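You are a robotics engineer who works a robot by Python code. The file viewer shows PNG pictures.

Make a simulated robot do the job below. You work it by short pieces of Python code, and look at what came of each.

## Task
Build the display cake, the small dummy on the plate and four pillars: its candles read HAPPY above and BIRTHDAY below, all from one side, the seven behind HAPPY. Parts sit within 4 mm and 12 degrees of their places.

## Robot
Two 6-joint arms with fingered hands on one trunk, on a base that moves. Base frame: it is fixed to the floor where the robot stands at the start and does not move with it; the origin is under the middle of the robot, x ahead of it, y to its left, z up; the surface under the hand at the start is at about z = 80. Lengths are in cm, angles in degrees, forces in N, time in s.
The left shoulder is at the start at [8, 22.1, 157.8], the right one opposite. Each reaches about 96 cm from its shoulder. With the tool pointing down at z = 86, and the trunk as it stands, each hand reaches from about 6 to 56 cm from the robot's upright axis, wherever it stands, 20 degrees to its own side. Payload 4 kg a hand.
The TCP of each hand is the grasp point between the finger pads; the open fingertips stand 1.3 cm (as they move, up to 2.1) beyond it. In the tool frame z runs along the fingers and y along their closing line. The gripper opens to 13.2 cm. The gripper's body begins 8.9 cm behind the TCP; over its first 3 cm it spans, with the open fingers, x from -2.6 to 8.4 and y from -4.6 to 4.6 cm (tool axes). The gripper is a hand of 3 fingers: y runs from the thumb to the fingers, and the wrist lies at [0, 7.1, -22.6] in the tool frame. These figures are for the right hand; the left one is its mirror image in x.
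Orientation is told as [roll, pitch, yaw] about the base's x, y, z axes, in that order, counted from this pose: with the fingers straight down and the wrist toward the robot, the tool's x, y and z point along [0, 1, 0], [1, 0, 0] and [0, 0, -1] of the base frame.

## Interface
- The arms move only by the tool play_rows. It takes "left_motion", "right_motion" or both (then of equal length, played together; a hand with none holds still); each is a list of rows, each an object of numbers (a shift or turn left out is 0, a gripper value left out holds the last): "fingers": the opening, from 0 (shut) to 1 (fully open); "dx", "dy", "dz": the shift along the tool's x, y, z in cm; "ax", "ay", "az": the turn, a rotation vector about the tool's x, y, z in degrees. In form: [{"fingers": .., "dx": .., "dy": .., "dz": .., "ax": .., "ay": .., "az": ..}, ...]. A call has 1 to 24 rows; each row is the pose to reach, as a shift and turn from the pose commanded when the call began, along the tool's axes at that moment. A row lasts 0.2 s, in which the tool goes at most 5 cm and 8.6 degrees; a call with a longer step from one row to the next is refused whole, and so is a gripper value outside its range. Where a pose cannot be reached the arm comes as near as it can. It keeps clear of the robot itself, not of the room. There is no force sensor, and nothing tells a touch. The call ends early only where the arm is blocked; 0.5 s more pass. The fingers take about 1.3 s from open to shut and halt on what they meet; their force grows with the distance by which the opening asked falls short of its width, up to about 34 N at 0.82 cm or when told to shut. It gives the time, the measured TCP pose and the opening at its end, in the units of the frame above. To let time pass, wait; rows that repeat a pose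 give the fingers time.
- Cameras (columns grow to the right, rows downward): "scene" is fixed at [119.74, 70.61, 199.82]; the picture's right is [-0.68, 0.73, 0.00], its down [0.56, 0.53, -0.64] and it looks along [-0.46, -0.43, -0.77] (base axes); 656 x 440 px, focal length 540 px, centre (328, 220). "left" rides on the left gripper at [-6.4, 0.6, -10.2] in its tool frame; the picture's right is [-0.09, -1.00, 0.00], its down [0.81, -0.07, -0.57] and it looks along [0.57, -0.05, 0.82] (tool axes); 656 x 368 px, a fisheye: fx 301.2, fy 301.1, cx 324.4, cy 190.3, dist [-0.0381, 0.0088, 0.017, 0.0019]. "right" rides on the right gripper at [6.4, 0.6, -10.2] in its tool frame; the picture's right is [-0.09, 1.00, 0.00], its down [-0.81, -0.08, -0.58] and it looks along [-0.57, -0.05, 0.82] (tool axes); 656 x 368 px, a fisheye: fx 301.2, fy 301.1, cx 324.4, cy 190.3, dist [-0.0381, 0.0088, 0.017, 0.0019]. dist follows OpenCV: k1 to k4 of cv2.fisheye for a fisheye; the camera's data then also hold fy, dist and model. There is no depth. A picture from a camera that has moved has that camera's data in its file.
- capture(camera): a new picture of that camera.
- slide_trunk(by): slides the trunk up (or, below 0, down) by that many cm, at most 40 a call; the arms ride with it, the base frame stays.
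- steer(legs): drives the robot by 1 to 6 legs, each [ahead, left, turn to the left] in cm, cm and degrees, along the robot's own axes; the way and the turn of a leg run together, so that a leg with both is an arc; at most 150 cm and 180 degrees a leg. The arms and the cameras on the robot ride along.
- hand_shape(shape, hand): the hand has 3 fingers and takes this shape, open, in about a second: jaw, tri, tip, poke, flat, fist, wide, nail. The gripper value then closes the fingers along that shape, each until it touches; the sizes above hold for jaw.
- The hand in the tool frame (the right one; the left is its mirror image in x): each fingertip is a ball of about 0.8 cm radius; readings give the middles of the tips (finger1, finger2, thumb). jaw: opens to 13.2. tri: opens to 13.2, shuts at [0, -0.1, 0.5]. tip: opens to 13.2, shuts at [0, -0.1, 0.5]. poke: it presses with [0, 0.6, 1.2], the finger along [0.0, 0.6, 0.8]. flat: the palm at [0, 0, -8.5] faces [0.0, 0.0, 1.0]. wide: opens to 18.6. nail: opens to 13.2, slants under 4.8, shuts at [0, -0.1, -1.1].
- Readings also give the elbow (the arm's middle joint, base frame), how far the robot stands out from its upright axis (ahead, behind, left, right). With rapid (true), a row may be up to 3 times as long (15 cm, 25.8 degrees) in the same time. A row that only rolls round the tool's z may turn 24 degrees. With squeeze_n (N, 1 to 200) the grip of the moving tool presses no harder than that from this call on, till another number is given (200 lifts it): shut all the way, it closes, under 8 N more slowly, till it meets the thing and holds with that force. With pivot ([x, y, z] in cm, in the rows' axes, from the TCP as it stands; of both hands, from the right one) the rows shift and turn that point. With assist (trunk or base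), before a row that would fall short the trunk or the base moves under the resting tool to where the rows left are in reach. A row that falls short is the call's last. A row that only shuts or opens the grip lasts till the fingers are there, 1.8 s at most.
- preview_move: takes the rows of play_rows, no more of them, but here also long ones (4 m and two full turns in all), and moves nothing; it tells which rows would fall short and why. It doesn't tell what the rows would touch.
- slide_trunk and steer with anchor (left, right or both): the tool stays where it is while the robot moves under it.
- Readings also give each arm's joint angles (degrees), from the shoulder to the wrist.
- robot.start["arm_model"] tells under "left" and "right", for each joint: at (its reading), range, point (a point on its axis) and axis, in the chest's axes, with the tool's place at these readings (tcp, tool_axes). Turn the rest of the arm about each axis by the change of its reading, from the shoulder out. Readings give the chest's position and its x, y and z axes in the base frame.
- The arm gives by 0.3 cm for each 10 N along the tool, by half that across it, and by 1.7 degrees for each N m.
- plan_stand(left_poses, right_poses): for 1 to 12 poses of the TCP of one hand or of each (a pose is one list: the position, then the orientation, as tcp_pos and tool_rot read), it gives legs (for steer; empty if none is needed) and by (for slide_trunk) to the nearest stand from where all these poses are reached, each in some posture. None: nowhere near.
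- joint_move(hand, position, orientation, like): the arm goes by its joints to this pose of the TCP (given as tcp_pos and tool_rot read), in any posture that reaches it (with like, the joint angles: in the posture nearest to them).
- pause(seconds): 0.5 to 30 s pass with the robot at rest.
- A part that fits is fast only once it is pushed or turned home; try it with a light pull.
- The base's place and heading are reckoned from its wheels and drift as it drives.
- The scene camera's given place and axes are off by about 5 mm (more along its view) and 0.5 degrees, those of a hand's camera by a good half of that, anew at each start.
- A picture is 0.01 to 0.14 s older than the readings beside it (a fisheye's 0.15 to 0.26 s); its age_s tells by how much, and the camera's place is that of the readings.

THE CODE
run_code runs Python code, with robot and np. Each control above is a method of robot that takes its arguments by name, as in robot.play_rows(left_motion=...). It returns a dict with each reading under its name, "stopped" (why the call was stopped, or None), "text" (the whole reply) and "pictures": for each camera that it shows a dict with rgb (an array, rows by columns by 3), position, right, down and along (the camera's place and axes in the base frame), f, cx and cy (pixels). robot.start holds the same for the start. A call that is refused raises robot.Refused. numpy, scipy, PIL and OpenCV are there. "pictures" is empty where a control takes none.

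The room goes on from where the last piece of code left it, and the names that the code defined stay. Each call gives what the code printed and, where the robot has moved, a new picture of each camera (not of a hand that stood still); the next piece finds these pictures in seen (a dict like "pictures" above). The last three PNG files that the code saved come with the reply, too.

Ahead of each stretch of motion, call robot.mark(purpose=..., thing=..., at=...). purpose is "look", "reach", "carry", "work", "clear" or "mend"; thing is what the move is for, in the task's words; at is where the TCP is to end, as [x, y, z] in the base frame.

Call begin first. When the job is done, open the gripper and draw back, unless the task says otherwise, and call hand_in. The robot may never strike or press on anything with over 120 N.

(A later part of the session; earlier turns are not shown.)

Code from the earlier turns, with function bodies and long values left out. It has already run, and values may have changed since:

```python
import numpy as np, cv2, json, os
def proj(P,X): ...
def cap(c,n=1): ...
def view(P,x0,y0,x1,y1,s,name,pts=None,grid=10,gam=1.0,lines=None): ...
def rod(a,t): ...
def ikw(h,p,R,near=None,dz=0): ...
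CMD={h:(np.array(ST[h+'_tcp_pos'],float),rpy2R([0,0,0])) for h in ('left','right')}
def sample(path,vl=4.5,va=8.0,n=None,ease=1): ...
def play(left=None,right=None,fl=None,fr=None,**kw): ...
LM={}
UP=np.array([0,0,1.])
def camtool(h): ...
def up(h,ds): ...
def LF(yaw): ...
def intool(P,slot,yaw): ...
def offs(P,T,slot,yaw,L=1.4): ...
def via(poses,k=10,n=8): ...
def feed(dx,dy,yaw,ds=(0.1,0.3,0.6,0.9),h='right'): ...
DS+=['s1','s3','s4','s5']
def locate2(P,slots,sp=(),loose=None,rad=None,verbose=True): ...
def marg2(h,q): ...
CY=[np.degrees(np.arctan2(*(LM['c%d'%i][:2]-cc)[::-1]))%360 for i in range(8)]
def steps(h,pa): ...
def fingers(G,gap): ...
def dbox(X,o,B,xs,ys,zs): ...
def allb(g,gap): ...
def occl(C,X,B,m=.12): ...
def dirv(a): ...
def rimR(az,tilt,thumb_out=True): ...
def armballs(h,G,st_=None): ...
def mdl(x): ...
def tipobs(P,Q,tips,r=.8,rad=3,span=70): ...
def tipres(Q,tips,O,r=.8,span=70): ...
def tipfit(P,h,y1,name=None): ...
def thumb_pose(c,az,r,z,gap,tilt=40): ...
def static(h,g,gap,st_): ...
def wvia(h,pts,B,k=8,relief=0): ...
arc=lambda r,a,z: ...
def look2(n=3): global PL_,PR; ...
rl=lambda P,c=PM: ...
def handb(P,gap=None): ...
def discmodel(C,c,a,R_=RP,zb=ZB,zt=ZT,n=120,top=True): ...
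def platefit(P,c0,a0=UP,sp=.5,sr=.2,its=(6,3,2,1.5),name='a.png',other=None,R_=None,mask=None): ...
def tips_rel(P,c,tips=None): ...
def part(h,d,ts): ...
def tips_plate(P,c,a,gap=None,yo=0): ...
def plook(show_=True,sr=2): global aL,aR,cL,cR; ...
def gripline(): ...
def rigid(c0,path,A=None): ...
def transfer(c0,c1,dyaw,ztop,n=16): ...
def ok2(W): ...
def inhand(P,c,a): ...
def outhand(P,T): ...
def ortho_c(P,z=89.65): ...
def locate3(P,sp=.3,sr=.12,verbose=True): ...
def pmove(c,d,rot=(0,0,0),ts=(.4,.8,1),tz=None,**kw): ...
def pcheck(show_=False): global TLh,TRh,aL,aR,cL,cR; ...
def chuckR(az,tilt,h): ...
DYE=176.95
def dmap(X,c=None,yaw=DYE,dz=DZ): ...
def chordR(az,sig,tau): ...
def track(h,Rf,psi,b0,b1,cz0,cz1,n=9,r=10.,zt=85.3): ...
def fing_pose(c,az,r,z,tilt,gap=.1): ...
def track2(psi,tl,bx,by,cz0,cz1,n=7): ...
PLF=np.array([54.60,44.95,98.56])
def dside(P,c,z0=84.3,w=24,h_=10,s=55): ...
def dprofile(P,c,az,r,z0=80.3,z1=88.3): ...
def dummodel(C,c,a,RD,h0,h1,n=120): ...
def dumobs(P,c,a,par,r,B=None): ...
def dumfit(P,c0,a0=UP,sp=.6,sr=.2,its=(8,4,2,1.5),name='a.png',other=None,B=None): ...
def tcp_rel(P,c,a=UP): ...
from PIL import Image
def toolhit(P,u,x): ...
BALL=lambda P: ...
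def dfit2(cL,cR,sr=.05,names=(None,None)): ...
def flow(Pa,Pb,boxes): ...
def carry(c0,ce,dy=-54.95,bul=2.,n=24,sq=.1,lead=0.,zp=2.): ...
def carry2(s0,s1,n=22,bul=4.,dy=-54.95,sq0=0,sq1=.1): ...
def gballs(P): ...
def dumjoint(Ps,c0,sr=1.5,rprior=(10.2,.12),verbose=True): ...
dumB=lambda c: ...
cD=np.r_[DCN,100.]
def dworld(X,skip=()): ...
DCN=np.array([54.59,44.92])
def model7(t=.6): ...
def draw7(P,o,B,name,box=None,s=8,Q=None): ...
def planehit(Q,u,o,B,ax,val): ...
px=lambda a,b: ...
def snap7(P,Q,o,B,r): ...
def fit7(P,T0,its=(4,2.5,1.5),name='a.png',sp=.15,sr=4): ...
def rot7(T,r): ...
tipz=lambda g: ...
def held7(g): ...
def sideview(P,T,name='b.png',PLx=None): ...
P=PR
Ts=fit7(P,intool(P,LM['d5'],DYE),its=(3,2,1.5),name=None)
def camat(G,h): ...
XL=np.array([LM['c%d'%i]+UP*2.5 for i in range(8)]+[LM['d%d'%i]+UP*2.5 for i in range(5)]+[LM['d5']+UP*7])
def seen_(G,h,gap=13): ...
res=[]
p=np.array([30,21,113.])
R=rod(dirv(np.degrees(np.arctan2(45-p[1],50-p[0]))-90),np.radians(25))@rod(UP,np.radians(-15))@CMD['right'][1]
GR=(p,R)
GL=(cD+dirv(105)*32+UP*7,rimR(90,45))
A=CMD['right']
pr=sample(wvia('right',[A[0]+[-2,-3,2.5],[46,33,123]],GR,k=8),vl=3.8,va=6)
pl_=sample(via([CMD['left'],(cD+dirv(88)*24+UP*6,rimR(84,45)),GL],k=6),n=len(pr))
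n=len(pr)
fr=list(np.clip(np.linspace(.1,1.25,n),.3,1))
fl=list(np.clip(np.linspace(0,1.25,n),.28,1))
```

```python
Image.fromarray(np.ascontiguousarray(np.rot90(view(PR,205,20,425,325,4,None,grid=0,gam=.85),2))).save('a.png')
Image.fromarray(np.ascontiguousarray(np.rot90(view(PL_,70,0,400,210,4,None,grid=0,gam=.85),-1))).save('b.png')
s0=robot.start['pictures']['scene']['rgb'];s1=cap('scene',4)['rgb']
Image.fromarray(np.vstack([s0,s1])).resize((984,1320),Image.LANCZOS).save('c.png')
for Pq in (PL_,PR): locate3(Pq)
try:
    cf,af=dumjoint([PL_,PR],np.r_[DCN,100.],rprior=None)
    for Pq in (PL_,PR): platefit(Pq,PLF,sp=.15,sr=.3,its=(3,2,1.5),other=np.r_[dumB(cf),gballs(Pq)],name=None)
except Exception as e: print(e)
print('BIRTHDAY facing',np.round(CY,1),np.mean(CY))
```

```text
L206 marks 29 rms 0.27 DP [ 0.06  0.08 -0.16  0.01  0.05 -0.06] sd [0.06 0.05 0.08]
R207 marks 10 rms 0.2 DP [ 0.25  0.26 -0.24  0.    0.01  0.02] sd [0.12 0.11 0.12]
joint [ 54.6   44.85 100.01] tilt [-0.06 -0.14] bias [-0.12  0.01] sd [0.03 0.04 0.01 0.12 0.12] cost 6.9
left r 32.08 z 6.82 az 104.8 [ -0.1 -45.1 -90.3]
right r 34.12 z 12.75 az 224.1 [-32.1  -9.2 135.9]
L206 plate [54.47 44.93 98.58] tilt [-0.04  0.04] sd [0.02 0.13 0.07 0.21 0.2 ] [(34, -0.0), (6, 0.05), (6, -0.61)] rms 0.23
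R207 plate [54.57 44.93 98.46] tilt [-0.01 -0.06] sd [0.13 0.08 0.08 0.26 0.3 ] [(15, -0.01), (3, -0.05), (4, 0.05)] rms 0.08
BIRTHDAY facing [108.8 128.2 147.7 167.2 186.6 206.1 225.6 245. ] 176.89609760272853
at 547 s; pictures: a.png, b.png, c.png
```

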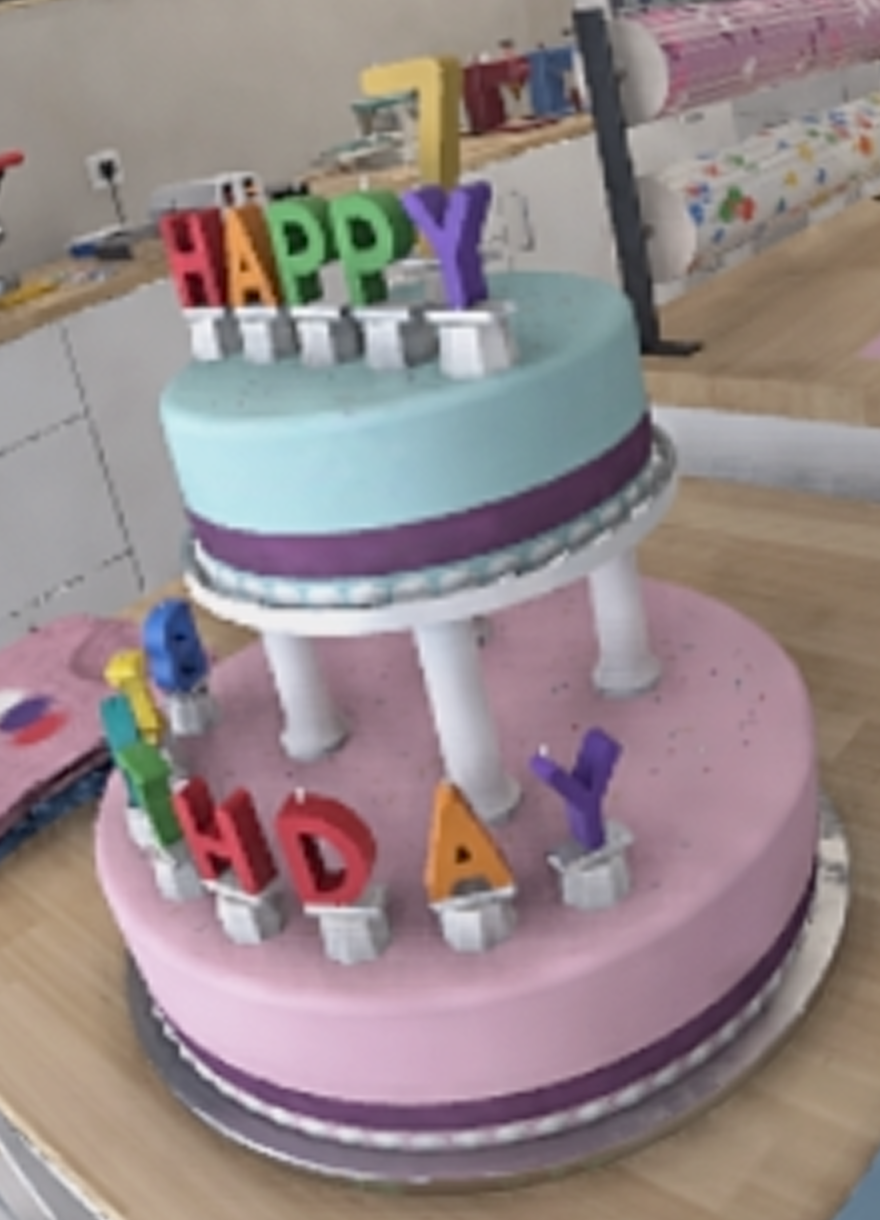

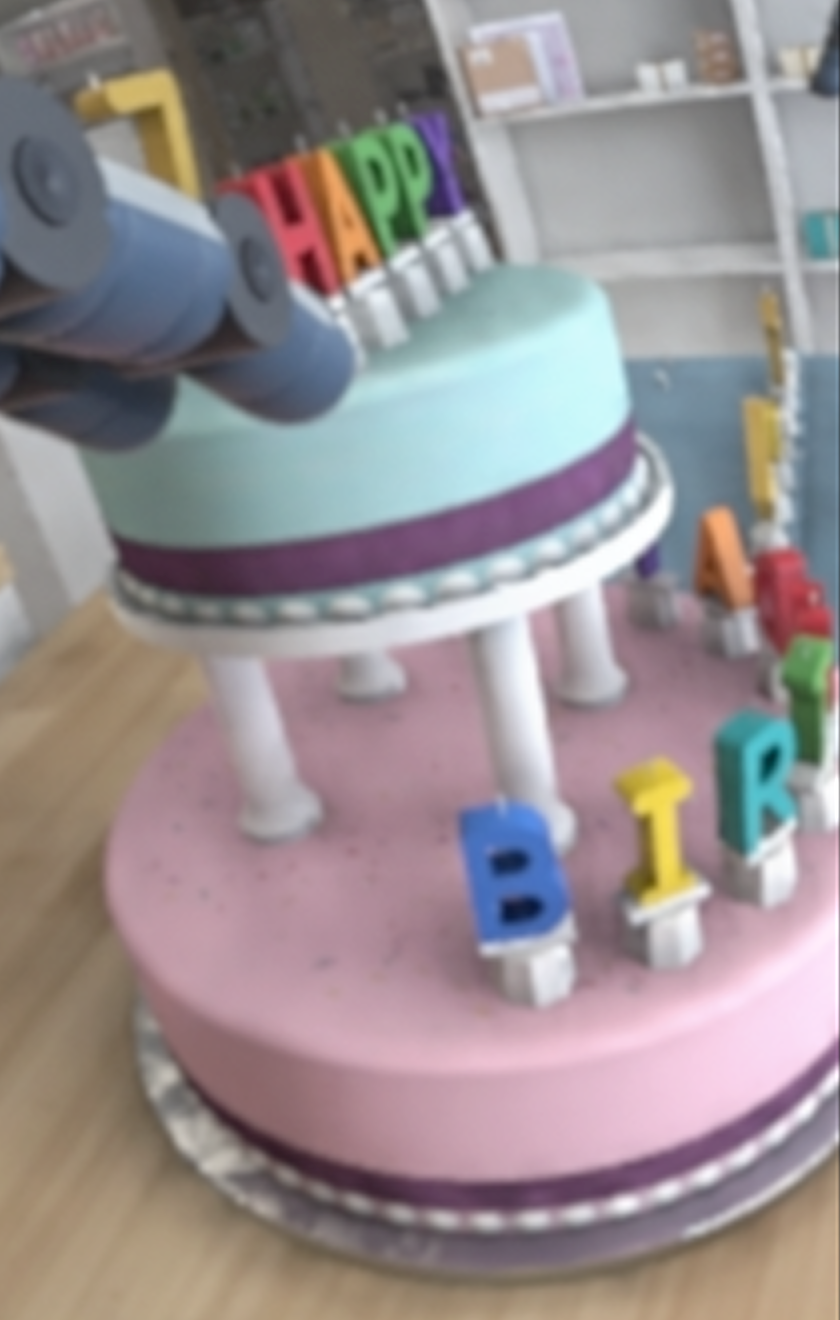

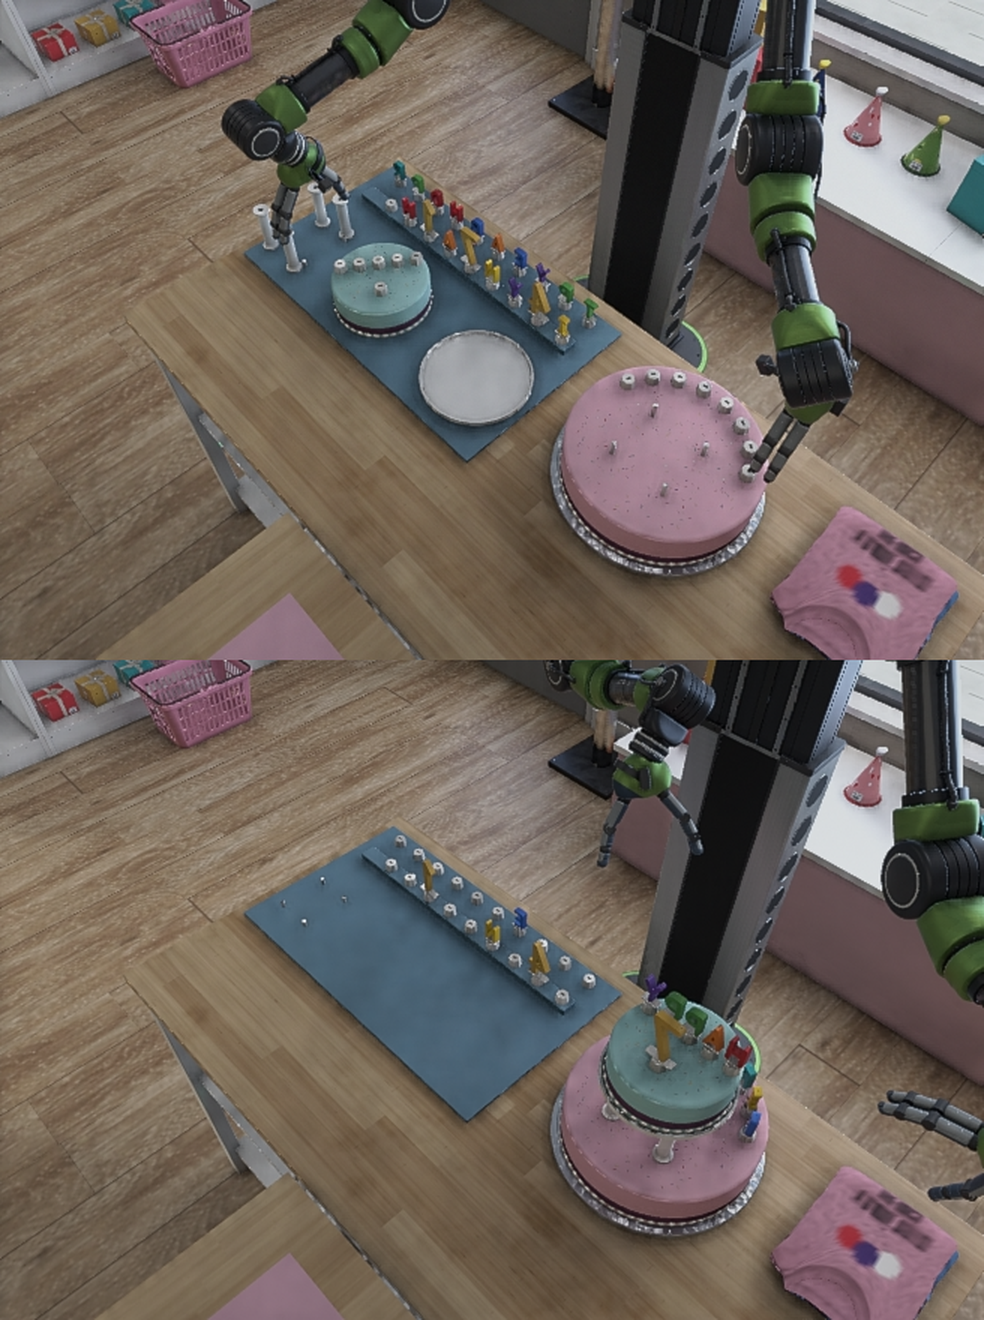

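Request:
hand_in()

```text
Handed in.
```

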